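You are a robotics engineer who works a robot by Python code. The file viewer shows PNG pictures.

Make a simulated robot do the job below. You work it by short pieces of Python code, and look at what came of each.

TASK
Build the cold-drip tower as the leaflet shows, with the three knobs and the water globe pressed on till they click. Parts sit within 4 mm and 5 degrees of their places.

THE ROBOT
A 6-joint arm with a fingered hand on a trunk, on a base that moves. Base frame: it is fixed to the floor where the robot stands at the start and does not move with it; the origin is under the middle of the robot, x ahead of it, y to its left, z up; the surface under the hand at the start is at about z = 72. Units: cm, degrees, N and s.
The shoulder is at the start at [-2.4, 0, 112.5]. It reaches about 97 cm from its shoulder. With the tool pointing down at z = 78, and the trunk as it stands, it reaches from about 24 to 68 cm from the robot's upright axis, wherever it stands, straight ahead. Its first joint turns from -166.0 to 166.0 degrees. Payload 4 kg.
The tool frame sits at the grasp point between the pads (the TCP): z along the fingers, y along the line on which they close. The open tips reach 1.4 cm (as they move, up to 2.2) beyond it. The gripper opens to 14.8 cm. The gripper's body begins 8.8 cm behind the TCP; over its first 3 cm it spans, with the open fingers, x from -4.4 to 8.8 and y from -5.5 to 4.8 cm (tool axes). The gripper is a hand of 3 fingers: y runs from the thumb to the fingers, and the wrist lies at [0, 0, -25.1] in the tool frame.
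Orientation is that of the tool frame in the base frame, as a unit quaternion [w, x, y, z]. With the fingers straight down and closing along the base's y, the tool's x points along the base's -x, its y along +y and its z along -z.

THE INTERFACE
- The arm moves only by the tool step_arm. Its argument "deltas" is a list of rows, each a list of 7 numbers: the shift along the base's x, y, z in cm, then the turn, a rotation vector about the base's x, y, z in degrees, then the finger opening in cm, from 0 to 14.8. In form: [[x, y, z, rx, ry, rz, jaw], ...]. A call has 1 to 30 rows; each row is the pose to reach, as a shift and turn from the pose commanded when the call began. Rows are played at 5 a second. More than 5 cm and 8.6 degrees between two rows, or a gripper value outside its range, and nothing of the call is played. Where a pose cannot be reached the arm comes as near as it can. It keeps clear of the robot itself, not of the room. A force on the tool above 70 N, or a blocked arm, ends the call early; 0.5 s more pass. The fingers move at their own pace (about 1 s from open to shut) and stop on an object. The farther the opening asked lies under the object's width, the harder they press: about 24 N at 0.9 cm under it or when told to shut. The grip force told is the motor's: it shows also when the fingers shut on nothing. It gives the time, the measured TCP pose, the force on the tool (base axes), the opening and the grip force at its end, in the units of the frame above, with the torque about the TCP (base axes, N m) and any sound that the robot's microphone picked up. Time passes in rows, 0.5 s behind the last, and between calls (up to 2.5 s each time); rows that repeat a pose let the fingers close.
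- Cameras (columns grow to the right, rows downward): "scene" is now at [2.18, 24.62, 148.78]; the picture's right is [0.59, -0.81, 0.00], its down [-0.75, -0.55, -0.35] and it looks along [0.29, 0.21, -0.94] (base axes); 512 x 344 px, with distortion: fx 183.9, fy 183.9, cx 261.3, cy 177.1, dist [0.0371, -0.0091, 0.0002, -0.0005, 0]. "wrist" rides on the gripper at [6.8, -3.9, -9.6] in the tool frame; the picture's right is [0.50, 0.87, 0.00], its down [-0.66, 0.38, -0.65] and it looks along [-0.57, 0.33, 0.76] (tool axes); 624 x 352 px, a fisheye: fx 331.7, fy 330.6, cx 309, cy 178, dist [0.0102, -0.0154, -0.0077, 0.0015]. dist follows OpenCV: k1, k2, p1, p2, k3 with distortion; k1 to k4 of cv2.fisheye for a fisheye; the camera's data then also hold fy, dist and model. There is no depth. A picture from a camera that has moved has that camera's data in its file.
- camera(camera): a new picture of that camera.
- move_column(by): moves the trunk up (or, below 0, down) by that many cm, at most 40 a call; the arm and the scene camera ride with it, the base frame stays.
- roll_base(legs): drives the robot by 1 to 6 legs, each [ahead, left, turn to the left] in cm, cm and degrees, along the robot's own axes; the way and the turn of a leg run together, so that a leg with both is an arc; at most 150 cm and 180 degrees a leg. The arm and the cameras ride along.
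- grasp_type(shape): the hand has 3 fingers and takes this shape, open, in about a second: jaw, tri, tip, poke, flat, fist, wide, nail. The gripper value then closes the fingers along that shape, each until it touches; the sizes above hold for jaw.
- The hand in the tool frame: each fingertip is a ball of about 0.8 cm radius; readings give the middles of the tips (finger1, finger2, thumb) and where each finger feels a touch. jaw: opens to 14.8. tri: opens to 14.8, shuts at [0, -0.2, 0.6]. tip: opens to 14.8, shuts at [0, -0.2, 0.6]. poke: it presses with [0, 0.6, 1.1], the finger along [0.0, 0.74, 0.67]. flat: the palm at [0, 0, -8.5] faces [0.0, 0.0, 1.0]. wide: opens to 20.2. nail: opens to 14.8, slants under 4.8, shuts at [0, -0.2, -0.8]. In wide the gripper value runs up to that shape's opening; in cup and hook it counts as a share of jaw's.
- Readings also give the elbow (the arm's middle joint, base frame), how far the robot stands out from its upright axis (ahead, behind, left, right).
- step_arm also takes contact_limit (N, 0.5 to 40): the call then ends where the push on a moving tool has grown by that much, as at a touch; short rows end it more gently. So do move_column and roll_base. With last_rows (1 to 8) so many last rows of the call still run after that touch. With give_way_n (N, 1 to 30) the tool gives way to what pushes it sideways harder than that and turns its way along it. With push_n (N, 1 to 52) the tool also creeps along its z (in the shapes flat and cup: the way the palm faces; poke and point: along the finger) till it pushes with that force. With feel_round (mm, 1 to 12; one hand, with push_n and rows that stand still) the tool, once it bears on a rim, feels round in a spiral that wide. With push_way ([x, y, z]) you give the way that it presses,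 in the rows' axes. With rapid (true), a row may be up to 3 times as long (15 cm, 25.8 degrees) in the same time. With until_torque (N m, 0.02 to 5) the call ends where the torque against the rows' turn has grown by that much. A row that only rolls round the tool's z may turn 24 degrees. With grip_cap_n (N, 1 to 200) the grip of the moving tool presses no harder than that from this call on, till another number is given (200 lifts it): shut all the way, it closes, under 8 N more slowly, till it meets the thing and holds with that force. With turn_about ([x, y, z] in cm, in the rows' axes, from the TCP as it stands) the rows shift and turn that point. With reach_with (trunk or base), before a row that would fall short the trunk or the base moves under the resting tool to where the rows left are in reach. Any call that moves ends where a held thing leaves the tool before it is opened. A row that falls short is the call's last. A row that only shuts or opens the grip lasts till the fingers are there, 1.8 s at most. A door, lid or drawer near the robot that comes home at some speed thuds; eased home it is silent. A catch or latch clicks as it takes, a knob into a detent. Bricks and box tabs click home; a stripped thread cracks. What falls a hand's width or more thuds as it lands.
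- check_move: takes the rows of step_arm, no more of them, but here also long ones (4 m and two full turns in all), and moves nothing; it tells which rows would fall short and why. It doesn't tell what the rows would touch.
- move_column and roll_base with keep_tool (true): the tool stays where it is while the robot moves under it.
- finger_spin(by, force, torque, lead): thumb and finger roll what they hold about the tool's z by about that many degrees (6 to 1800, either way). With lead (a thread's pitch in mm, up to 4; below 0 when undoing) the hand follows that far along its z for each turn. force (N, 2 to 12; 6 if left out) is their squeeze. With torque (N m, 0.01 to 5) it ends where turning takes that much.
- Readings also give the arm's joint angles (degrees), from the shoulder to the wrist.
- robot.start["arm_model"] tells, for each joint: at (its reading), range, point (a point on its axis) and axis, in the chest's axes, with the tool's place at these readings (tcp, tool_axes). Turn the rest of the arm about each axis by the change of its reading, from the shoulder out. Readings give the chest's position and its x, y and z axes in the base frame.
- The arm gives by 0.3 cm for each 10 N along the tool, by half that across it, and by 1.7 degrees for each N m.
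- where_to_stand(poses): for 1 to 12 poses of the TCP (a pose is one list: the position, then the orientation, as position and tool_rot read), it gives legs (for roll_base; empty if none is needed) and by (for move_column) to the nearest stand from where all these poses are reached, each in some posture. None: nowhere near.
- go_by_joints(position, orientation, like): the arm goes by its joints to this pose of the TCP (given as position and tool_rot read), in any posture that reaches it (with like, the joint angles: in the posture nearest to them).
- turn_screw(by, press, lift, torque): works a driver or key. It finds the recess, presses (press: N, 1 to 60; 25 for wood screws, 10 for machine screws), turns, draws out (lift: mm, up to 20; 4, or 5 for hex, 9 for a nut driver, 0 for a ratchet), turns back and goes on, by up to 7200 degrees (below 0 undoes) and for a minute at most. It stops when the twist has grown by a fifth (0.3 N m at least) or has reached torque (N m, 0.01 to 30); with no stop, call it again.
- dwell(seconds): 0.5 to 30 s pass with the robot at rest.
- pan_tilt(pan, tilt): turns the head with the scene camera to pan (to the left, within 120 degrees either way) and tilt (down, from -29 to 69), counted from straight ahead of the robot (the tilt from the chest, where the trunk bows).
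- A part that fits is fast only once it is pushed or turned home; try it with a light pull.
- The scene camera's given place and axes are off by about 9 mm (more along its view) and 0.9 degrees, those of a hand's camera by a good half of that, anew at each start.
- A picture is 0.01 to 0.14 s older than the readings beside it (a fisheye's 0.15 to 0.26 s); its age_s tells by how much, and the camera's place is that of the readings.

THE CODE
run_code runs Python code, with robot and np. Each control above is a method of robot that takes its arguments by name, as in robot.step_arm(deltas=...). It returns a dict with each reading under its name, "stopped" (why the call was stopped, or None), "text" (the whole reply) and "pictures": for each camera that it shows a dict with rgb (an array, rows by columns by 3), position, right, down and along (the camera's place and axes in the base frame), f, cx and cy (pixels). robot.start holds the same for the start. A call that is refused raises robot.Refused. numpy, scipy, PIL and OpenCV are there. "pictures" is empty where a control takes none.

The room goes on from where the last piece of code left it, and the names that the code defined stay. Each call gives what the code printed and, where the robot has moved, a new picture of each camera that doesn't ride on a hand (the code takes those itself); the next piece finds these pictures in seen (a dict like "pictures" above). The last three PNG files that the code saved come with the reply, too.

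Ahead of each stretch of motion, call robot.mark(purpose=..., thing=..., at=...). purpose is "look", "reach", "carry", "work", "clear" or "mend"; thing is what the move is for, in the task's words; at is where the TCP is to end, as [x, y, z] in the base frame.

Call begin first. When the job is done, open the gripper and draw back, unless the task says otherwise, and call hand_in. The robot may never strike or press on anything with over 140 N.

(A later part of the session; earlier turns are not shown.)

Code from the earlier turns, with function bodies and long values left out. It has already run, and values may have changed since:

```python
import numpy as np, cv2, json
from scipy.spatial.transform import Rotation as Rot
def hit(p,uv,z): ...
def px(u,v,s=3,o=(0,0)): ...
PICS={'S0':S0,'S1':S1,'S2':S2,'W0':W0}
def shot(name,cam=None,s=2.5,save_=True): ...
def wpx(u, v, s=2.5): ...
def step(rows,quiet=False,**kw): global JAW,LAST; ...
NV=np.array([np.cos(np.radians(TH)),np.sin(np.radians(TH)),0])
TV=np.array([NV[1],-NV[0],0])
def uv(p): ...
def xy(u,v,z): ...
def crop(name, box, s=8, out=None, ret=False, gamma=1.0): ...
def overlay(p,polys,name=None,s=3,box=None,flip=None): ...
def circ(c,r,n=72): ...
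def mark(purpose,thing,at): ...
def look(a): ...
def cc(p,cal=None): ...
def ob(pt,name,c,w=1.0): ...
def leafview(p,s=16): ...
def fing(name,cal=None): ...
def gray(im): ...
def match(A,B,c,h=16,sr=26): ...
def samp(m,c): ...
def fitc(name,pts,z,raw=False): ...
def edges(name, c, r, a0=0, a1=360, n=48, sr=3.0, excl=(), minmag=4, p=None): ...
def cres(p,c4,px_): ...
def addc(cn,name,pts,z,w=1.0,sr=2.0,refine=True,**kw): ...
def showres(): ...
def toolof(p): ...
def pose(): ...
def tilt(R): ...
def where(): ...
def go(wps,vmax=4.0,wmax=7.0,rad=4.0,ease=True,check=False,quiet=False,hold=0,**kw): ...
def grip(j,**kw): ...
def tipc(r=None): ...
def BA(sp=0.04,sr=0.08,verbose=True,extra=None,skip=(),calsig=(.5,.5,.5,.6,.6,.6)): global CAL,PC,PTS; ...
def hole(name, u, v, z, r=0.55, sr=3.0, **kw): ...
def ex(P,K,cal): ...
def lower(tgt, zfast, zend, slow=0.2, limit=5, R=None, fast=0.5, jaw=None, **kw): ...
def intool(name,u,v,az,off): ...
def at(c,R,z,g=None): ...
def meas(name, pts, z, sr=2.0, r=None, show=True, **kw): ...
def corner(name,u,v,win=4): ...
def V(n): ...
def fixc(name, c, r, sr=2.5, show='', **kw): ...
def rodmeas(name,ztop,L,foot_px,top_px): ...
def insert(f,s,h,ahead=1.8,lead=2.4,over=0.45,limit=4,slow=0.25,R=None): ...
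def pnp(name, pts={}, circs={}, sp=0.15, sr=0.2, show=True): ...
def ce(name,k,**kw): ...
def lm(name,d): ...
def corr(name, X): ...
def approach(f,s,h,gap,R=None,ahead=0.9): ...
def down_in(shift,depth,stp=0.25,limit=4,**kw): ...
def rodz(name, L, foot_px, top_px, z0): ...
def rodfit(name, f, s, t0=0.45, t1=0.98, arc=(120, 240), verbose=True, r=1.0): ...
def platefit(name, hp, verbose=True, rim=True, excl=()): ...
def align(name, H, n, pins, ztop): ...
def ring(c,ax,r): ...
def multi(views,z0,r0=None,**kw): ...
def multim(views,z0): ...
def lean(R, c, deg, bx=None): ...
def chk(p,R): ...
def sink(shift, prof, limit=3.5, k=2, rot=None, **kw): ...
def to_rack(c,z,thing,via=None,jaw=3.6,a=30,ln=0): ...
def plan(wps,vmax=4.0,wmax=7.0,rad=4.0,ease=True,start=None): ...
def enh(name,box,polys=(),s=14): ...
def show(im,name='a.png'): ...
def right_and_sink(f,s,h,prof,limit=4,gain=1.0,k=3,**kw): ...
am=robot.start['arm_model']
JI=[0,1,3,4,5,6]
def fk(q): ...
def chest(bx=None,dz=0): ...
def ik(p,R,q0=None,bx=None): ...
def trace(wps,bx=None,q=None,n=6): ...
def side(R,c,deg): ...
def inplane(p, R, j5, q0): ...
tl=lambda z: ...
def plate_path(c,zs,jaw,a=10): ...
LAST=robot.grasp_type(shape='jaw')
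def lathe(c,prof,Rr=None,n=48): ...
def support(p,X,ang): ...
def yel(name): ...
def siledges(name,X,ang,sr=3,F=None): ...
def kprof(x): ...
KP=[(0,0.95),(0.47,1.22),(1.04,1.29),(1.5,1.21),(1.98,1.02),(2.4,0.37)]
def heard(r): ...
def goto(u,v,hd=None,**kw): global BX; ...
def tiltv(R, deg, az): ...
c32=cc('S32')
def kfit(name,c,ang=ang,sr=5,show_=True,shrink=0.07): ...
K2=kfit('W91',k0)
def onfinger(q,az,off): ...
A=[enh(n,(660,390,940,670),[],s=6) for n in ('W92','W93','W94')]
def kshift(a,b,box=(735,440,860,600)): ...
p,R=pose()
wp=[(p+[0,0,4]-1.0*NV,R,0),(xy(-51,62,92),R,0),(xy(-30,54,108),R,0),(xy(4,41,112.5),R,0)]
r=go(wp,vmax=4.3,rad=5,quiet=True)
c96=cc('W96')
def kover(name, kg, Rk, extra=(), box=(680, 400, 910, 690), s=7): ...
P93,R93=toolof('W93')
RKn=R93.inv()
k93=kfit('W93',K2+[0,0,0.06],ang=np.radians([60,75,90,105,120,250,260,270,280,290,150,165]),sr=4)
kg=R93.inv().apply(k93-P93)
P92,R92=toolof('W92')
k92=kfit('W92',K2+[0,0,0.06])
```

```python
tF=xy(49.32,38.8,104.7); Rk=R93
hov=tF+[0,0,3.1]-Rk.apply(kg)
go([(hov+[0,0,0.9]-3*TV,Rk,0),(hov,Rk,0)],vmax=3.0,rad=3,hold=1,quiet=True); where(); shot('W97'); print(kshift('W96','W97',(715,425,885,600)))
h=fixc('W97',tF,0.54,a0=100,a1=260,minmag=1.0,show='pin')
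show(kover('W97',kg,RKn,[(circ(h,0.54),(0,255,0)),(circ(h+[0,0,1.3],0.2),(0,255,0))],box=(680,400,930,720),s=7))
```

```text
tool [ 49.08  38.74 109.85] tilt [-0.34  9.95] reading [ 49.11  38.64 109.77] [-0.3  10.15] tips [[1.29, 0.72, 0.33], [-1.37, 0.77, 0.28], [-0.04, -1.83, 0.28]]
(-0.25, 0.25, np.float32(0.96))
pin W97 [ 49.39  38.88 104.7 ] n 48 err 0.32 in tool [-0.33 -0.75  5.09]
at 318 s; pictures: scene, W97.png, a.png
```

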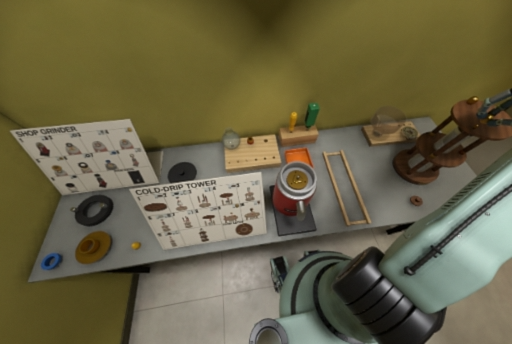

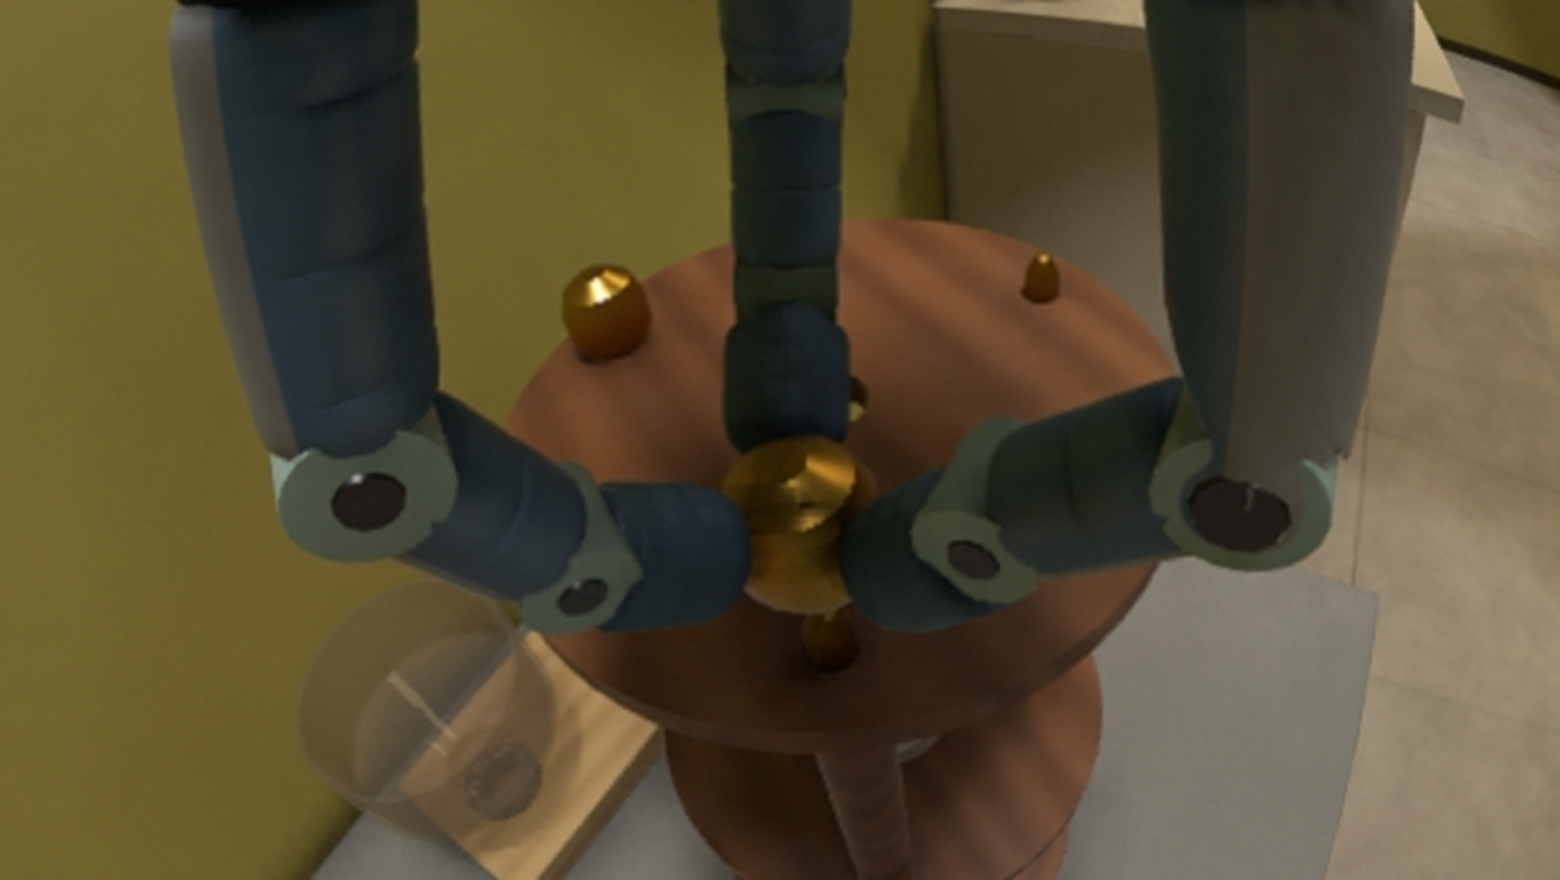

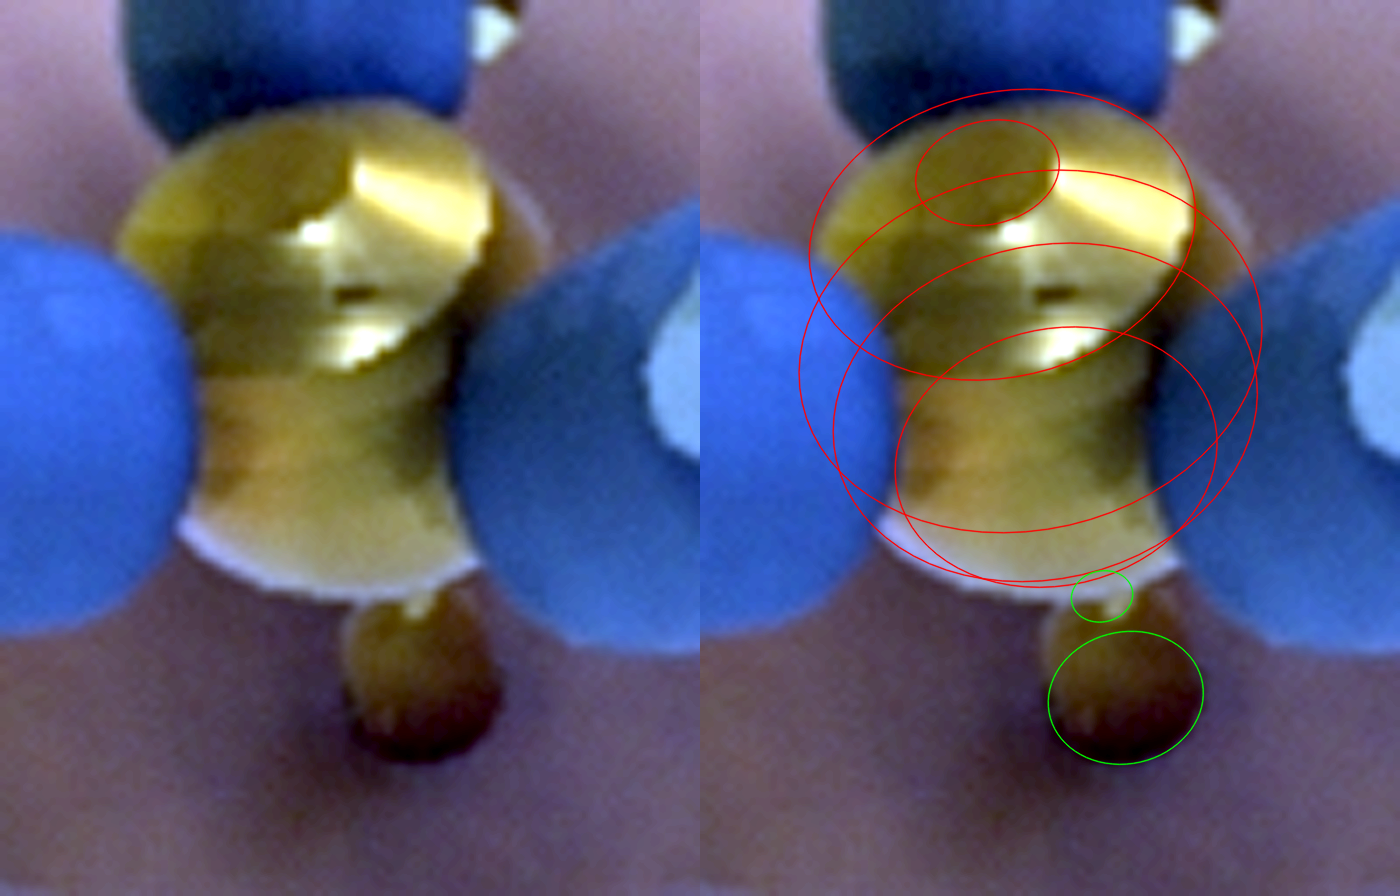

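```python
P,R=toolof('W97'); kf=P+R.apply(kg+[0.035,-0.02,0]); sh=h-kf; print(uv(sh))
mark('work','knob',P+sh)
r=sink(sh,[(1.4,0.35),(-sh[2]+0.2,0.19)],limit=7,k=3); print(heard(r)); shot('W98')
```

```text
[ 0.19  0.05 -3.1 ]
tool [ 49.41  38.79 106.75] tilt [-0.36 10.07] reading [ 49.36  38.69 106.75] [-0.3  10.15] tips [[1.29, 0.72, 0.33], [-1.46, 0.79, 0.23], [-0.04, -1.83, 0.28]]
sank 3.1 ran out of 14 [-0.4, 0.8, 2.9] 3.02 24.2 ['heard: snap']
['heard: snap']
at 321 s; pictures: scene, W98.png
```

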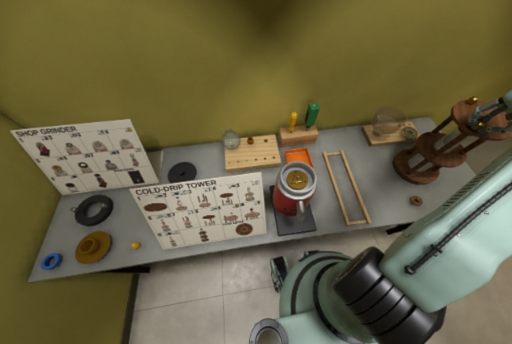

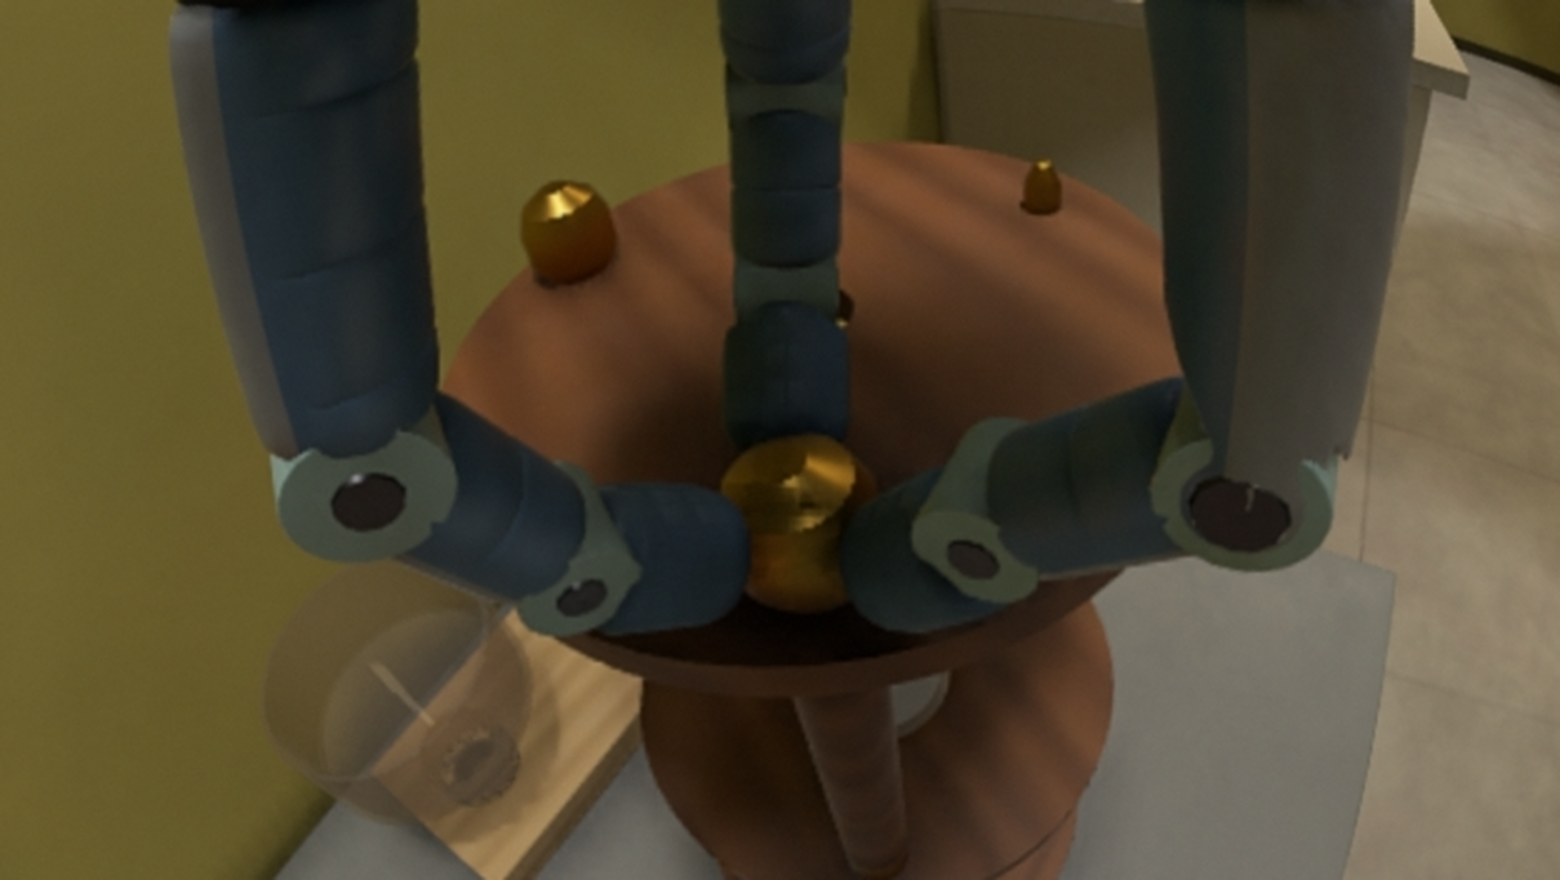

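```python
r=step([[0,0,z,0,0,0,0] for z in (0.1,0.2,0.28,0.35,0.35,0.35,0.35)],contact_limit=6.5,quiet=True); print(r['stopped'],r['contact_force'],heard(r)); where(); shot('W99',save_=False); print(kshift('W98','W99',(715,425,885,600)))
```

```text
None [0.2, 0.2, -3.0] ['mean force: [-0.11, 0.37, -2.44]']
tool [ 49.44  38.97 107.01] tilt [-0.34 10.16] reading [ 49.43  38.73 106.96] [-0.3  10.15] tips [[1.29, 0.72, 0.33], [-1.46, 0.79, 0.23], [-0.04, -1.83, 0.28]]
(0.5, 1.25, np.float32(0.99))
at 323 s; pictures: scene
```

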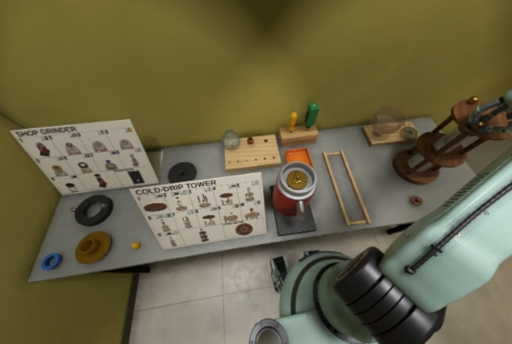

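```python
p,R=pose(); mark('clear','knob',p+[0,0,5.5])
step([[0,0,-0.12,0,0,0,2.5],[0,0,-0.12,0,0,0,3.7],[0,0,-0.05,0,0,0,3.7],[0,0,0.9,0,0,0,3.7],[0,0,2.8,0,0,0,3.7],[0,0,4.6,0,0,0,3.7],[0,0,5.5,0,0,0,3.7],[0,0,5.5,0,0,0,3.7]],quiet=True); print(heard(LAST)); where(); shot('W100')
K3=xy(-67.7,37.6,72.1); R3=tiltv(look(-30),8,0); print(tilt(R3))
for u in (-25,-32,-40):
    print(u); W=[(xy(-20,45,108),look(-30)),(xy(-72,37.6,104),R3),(xy(-69,37.6,82),R3),(xy(-67.8,37.6,74),R3)]; trace(W,(u,3.3,53.8),q=[0,20,0,100,0,60,-20])
print('TL',uv(hit(c32,px(711,528),97.2)))
show(crop('S32',(660,500,800,740),10))
```

```text
[]
tool [ 49.51  38.69 112.61] tilt [-0.28  9.97] reading [ 49.38  38.68 112.45] [-0.36 10.  ] tips [[2.23, 1.35, 0.55], [-2.31, 1.29, 0.54], [-0.1, -2.63, 0.61]]
[ 7.97 -0.  ]
-25
[-72.   37.6 104. ] [-55.  39.  67. -11.  77.  29.] 0.0
[-69.   37.6  82. ] [-51.  52.  80. -14.  50.  32.] 0.0
[-67.8  37.6  74. ] [-49.  60.  79. -16.  43.  33.] 0.0
-32
[-72.   37.6 104. ] [-51.  29.  83. -12.  69.  27.] 0.0
[-69.   37.6  82. ] [-46.  46.  94. -16.  42.  30.] 0.0
[-67.8  37.6  74. ] [-45.  55.  93. -20.  34.  33.] 0.0
-40
[-72.   37.6 104. ] [-45.  20.  97. -12.  63.  22.] 0.0
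[-69.   37.6  82. ] [-40.  40. 107. -20.  34.  28.] 0.0
[-67.8  37.6  74. ] [-38.  50. 105. -25.  26.  33.] 0.0
TL [-62.29  37.33  97.2 ]
at 326 s; pictures: scene, W100.png, a.png
```

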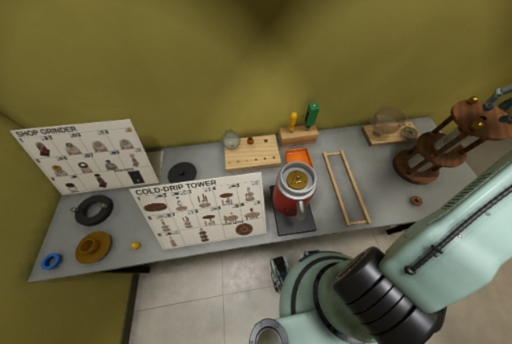

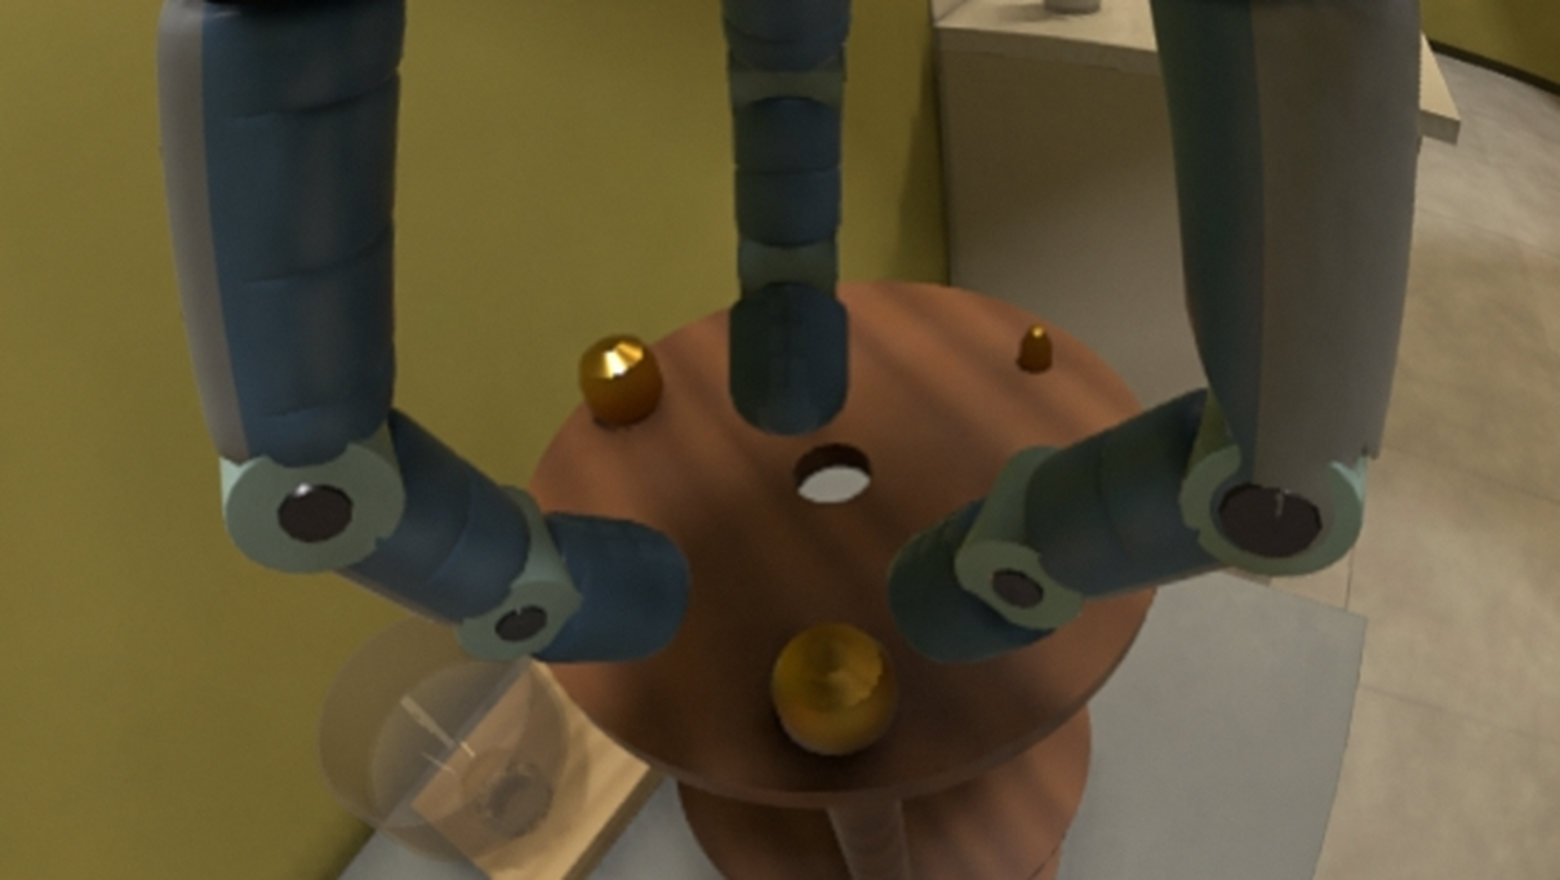

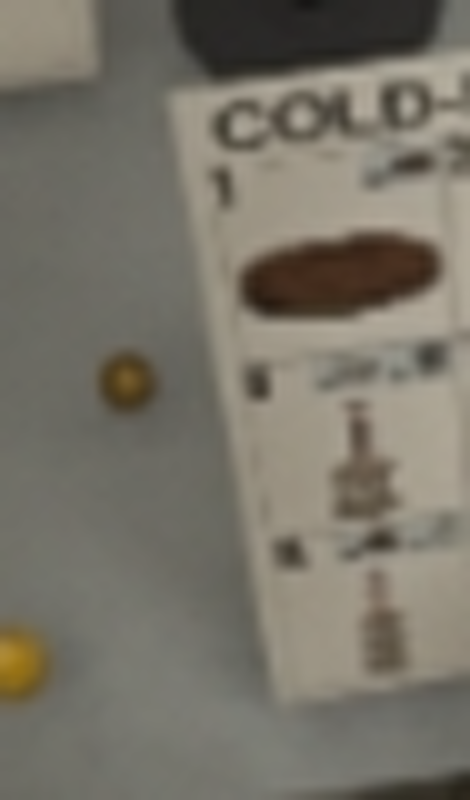

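```python
R3=tiltv(look(-30),9.5,0)
mark('reach','knob',K3+[0,0,1.95])
goto(-35,3.3)
wp=[(xy(-20,48,110),tiltv(look(-48),6,60),3.7),(xy(-58,44,106),tiltv(look(-34),8,10),3.7),(xy(-73,38.5,103),R3,3.7),(xy(-71.5,37.6,91),R3,3.7),(xy(-69.6,37.6,81.5),R3,3.7)]
go(wp,vmax=4.3,rad=4,check=True)
print([uv(x[0]).tolist() for x in plan(wp,4.3,7,4,True)])
```

```text
{'t': 329.1, 'stopped': None, 'position': [39.03, 18.75, 112.54], 'tool_rot': [0.026, 0.319, 0.944, 0.085], 'contact_force': [0.7, -0.1, 0.2], 'moment': [0.02, 0.01, -0.01], 'grip_width': 3.66, 'grasp_force': 0.0}
  | joint angles: [62.5, 42.1, 0.0, 48.5, 15.9, 81.5, -62.9]
  | robot x, y, heading: [-25.43, 24.27, 54.0]
base uv [-34.93   3.96   0.  ] 54.0
every row is in reach
fingertips at the last pose, as now bent (base frame): [[-34.7, 73.4, 80.4], [-30.3, 72.9, 81.1], [-33.1, 69.3, 81.0]]
[[18.12, 39.11, 112.51], [14.89, 39.86, 112.3], [10.85, 40.8, 112.03], [6.81, 41.75, 111.77], [2.78, 42.69, 111.5], [-1.26, 43.63, 111.23], [-5.3, 44.57, 110.97], [-9.34, 45.51, 110.7], [-13.38, 46.46, 110.44], [-17.42, 47.36, 110.17], [-21.49, 47.71, 109.83], [-25.59, 47.41, 109.41], [-29.7, 46.98, 108.98], [-33.81, 46.55, 108.55], [-37.92, 46.11, 108.11], [-42.04, 45.68, 107.68], [-46.15, 45.25, 107.25], [-50.26, 44.82, 106.82], [-54.37, 44.38, 106.38], [-58.39, 43.66, 105.85], [-62.28, 42.43, 105.14], [-66.11, 41.02, 104.38], [-69.92, 39.63, 103.59], [-72.25, 38.6, 101.66], [-72.38, 38.13, 98.05], [-71.86, 37.83, 93.94], [-71.23, 37.64, 89.84], [-70.45, 37.6, 85.76], [-69.92, 37.6, 83.11], [-69.68, 37.6, 81.89], [-69.61, 37.6, 81.56], [-69.6, 37.6, 81.5]]
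at 329 s; pictures: scene
```

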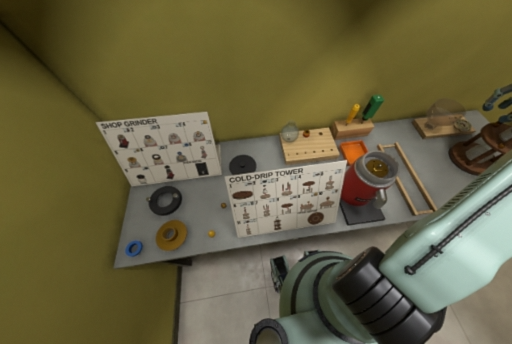

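```python
go(wp,vmax=4.3,rad=4,hold=1,quiet=True); where(); shot('W101'); shot('S34',save_=False); show(crop('S34',(450,350,950,800),9))
```

```text
tool [-69.62  37.71  81.49] tilt [ 9.43 -0.05] reading [-69.58  37.43  81.39] [ 9.47 -0.02] tips [[2.23, 1.35, 0.55], [-2.31, 1.29, 0.54], [-0.1, -2.63, 0.61]]
at 336 s; pictures: scene, W101.png, a.png
```

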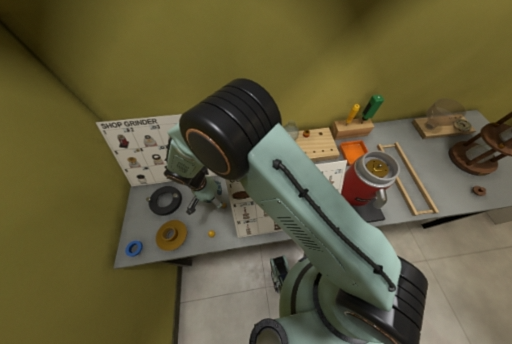

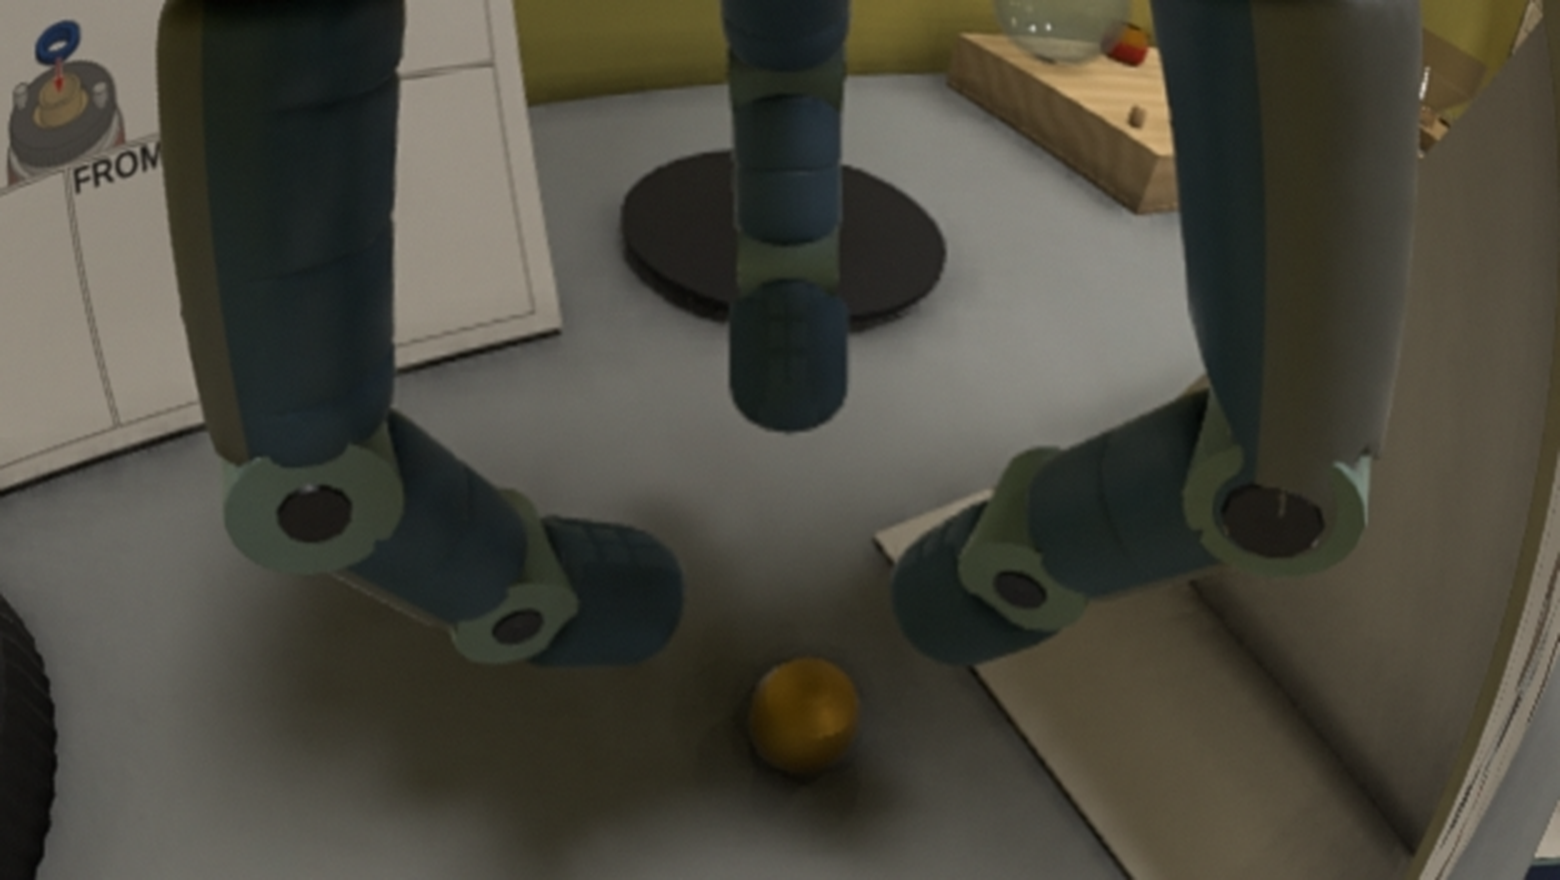

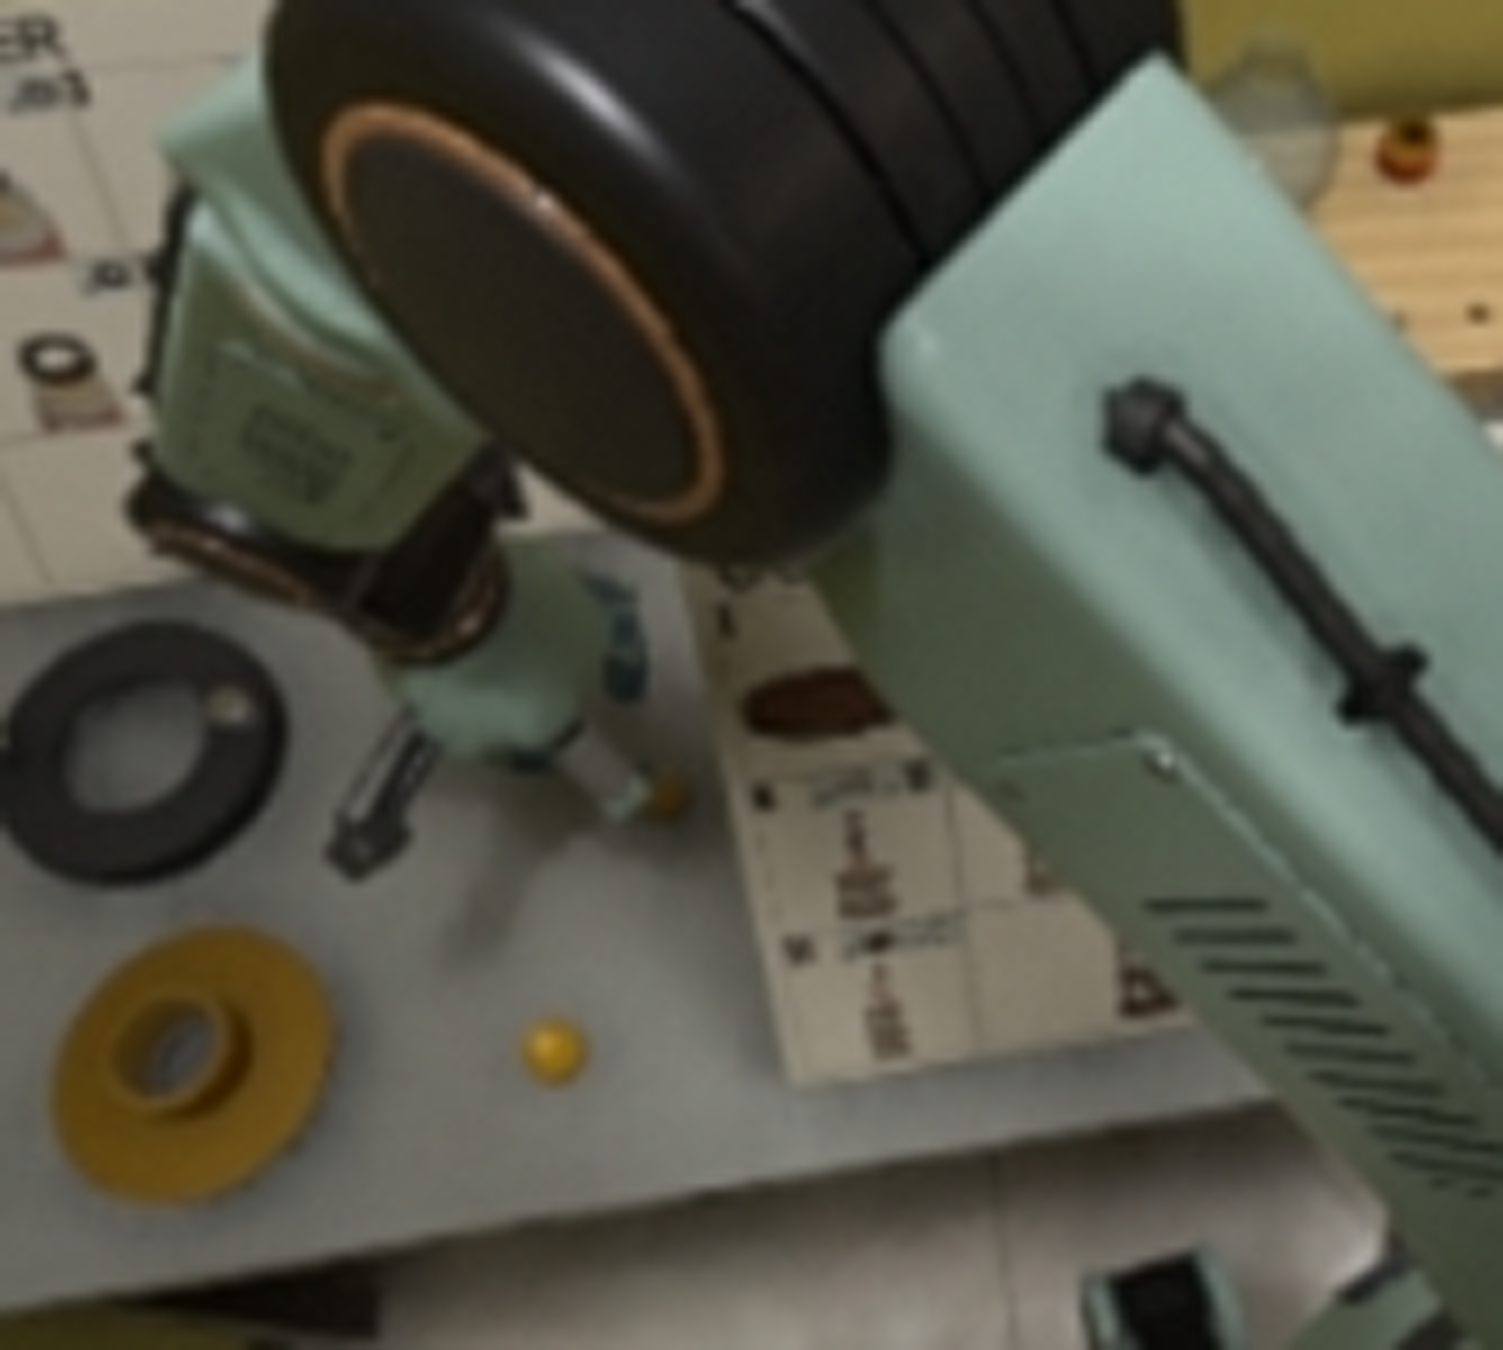

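```python
c101=cc('W101'); k0=hit(c101,wpx(805,715),73.3); k0[2]=72.1; K3=kfit('W101',k0)
for q in [(874,538),(972,670),(1130,878)]: print('sheet',uv(hit(c101,wpx(*q),72.3)))
def links(q,bx=None):
    c,A=chest(bx); P,R,pts=fk(q); W=c+A.apply(P+R.apply([0,0,-25.1]))
    # axes now
    ax=[]
    for k,j in enumerate(JI):
        a=np.array(am['axis'][j],float)
        for i in JI[:k][::-1]:
            b=np.array(am['axis'][i],float); a=Rot.from_rotvec(b/np.linalg.norm(b)*np.radians(q[i]-am['at'][i])).apply(a)
        ax.append(A.apply(a))
    return W,[c+A.apply(x) for x in pts],ax
q=np.array(LAST['joint angles']); W,pts,ax=links(q); print(uv(W),[uv(x) for x in pts])
def ringp(c,a,r):
    a=a/np.linalg.norm(a); e=np.cross(a,[0.3,0.1,1]); e/=np.linalg.norm(e); f_=np.cross(a,e); t=np.linspace(0,2*np.pi,40)[:,None]; return c+r*(np.cos(t)*e+np.sin(t)*f_)
P,R=toolof('W101'); c34=cc('S34')
polys=[(ringp(W+s_*ax[4],ax[4],3.8),(255,0,0)) for s_ in (-5,5)]+[([W],(0,255,0)),([P+R.apply([6.8,-3.9,-9.6])],(0,255,0)),([K3+[0,0,1.2]],(0,255,0)),([xy(-62.5,37.3,97.2)],(0,255,255)),(ringp(P+R.apply([0,0,-11]),R.apply([0,0,1]),4.8),(255,255,0))]
overlay(c34,polys,'a.png',s=10,box=(450,400,850,720))
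```

```text
knob W101 [-67.97  37.42  72.1 ] err 0.45 grow 0.04 in tool [ 0.07 -0.28  9.54]
sheet [-63.    41.58  72.3 ]
sheet [-63.1   36.75  72.3 ]
sheet [-63.15  29.89  72.3 ]
[-73.75  37.32 106.17] [array([-35.1 ,  -1.29,  95.96]), array([-35.13,   0.92, 112.56]), array([-56.37,  24.12, 133.21]), array([-63.41,  29.96, 125.93]), array([-73.74,  37.32, 106.15]), array([-72.59,  37.32,  99.24])]
at 336 s; pictures: a.png
```

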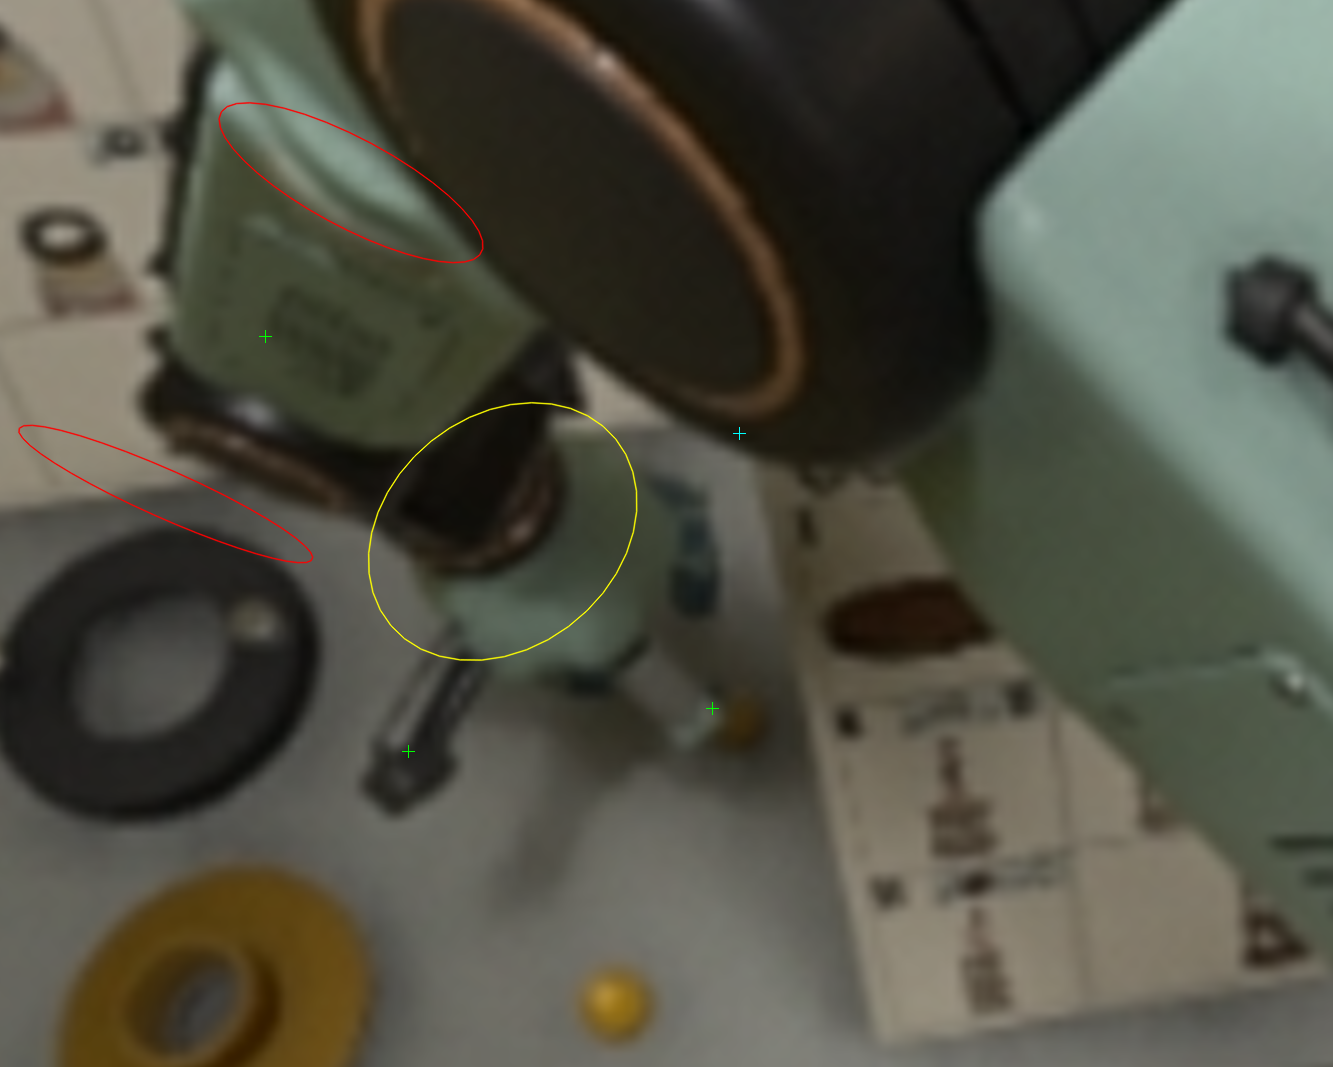

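```python
tg=K3+[0,0,1.38]-R3.apply([0,0.0,0.57]); print(uv(tg)); tz=R3.apply([0,0,1])
r=go([(tg-3.3*tz,R3,3.7),(tg,R3,3.5)],vmax=1.0,rad=2,hold=1,quiet=True,ease=False,contact_limit=6); where(); shot('W102'); print(r['stopped'],r['contact_force'],r.get('touch'))
k=kfit('W102',K3)
```

```text
[-68.07  37.42  74.04]
tool [-67.93  37.29  74.11] tilt [ 9.52 -0.01] reading [-68.01  37.14  74.05] [9.41 0.1 ] tips [[2.23, 1.35, 0.55], [-2.23, 1.24, 0.54], [-0.06, -2.55, 0.62]]
None [0.1, -0.4, 0.3] None
knob W102 [-67.92  37.29  72.1 ] err 0.85 grow -0.92 in tool [0.28 0.16 1.98]
at 340 s; pictures: scene, W102.png
```

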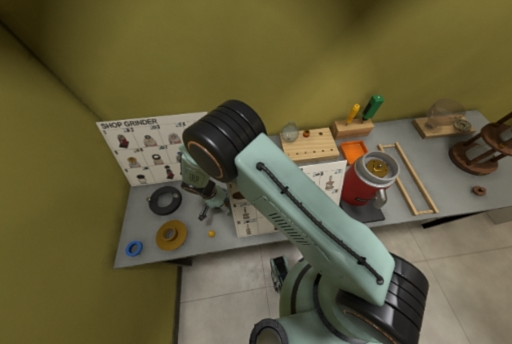

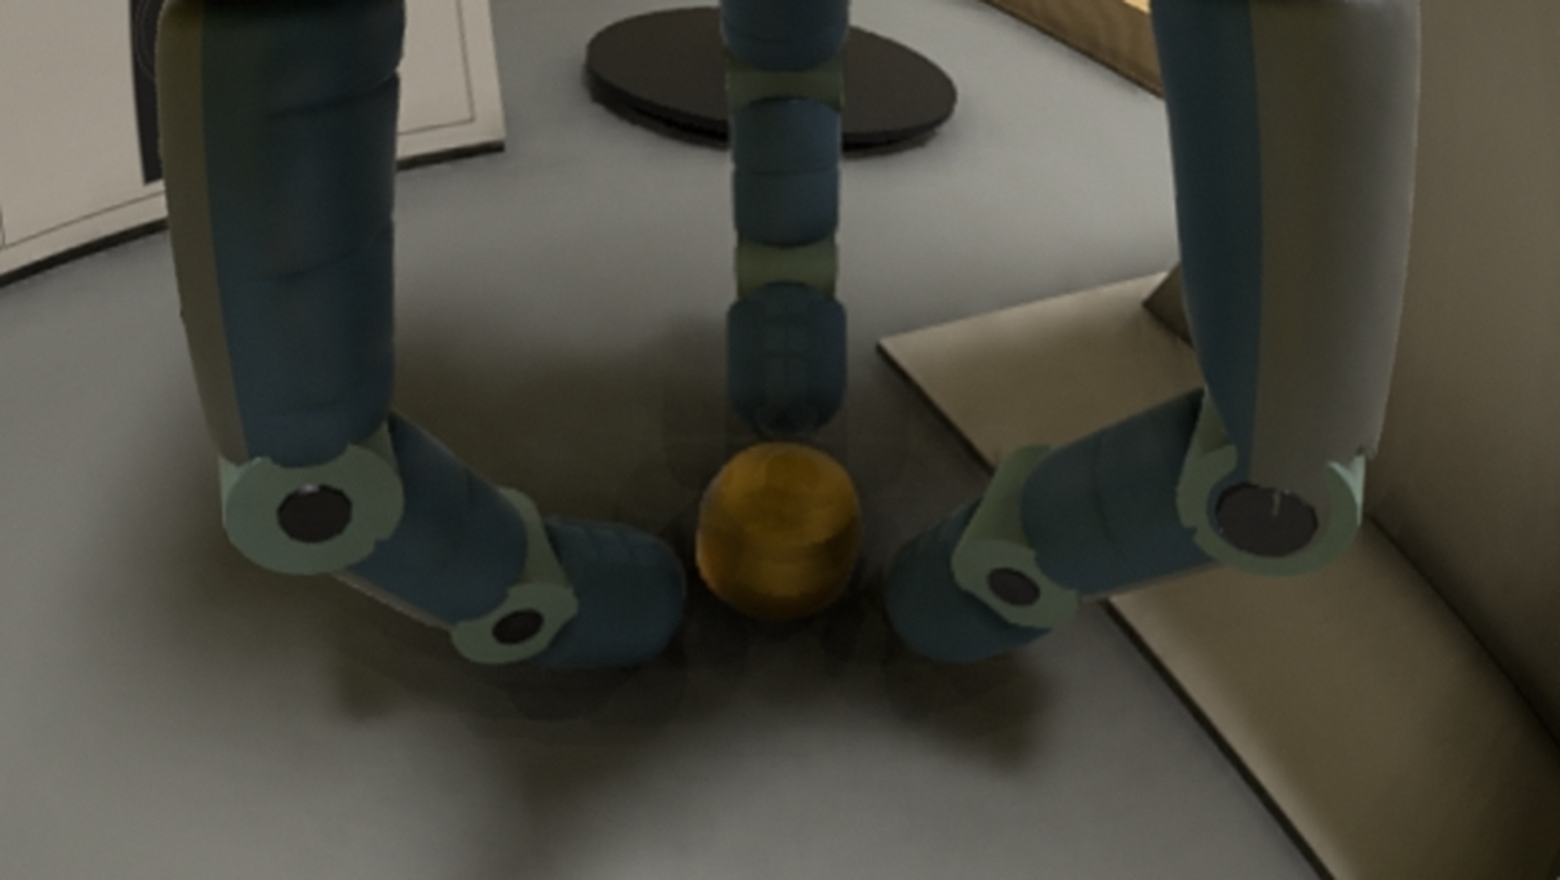

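```python
r=grip(0,grip_cap_n=24); print(tipc()); where(); shot('W103')
P3,Rk=toolof('W103'); RKn=Rk.inv()
k3=kfit('W103',k,ang=np.radians([60,75,90,105,120,250,260,270,280,290,150,165]),sr=4); kg=Rk.inv().apply(k3-P3)
P,R=toolof('W102')
show(np.vstack([kover('W102',R.inv().apply(k-P),R.inv()),kover('W103',kg,RKn)]))
```

```text
{'t': 340.9, 'stopped': None, 'position': [-31.74, 70.69, 74.04], 'tool_rot': [0.069, 0.059, 0.995, -0.045], 'contact_force': [-0.5, -0.3, 0.2], 'moment': [-0.02, -0.03, -0.02], 'grip_width': 2.03, 'grasp_force': 16.9}
  | mean force: [0.1, 0.13, 0.52]
  | touch: [[1.18, 0.61, 0.68], [-1.01, 0.57, 0.54], [0.09, -1.21, 0.63]]
  | joint angles: [-43.8, 53.4, 0.0, 96.9, -22.6, 33.0, 34.3]
  | joints allow a turn about the tool's z of: [130.0, -200.0]
  | robot x, y, heading: [-25.44, 24.28, 54.0]
(array([0.02572769, 0.08507077, 0.60333333]), np.float64(1.005233956324858))
tool [-67.94  37.27  74.09] tilt [9.52 0.01] reading [-68.02  37.12  74.04] [9.41 0.11] tips [[1.57, 1.02, 0.67], [-1.58, 0.91, 0.51], [0.05, -1.72, 0.63]]
knob W103 [-67.91  37.34  72.1 ] err 0.3 grow -2.22 in tool [0.22 0.21 1.97]
at 341 s; pictures: scene, W103.png, a.png
```

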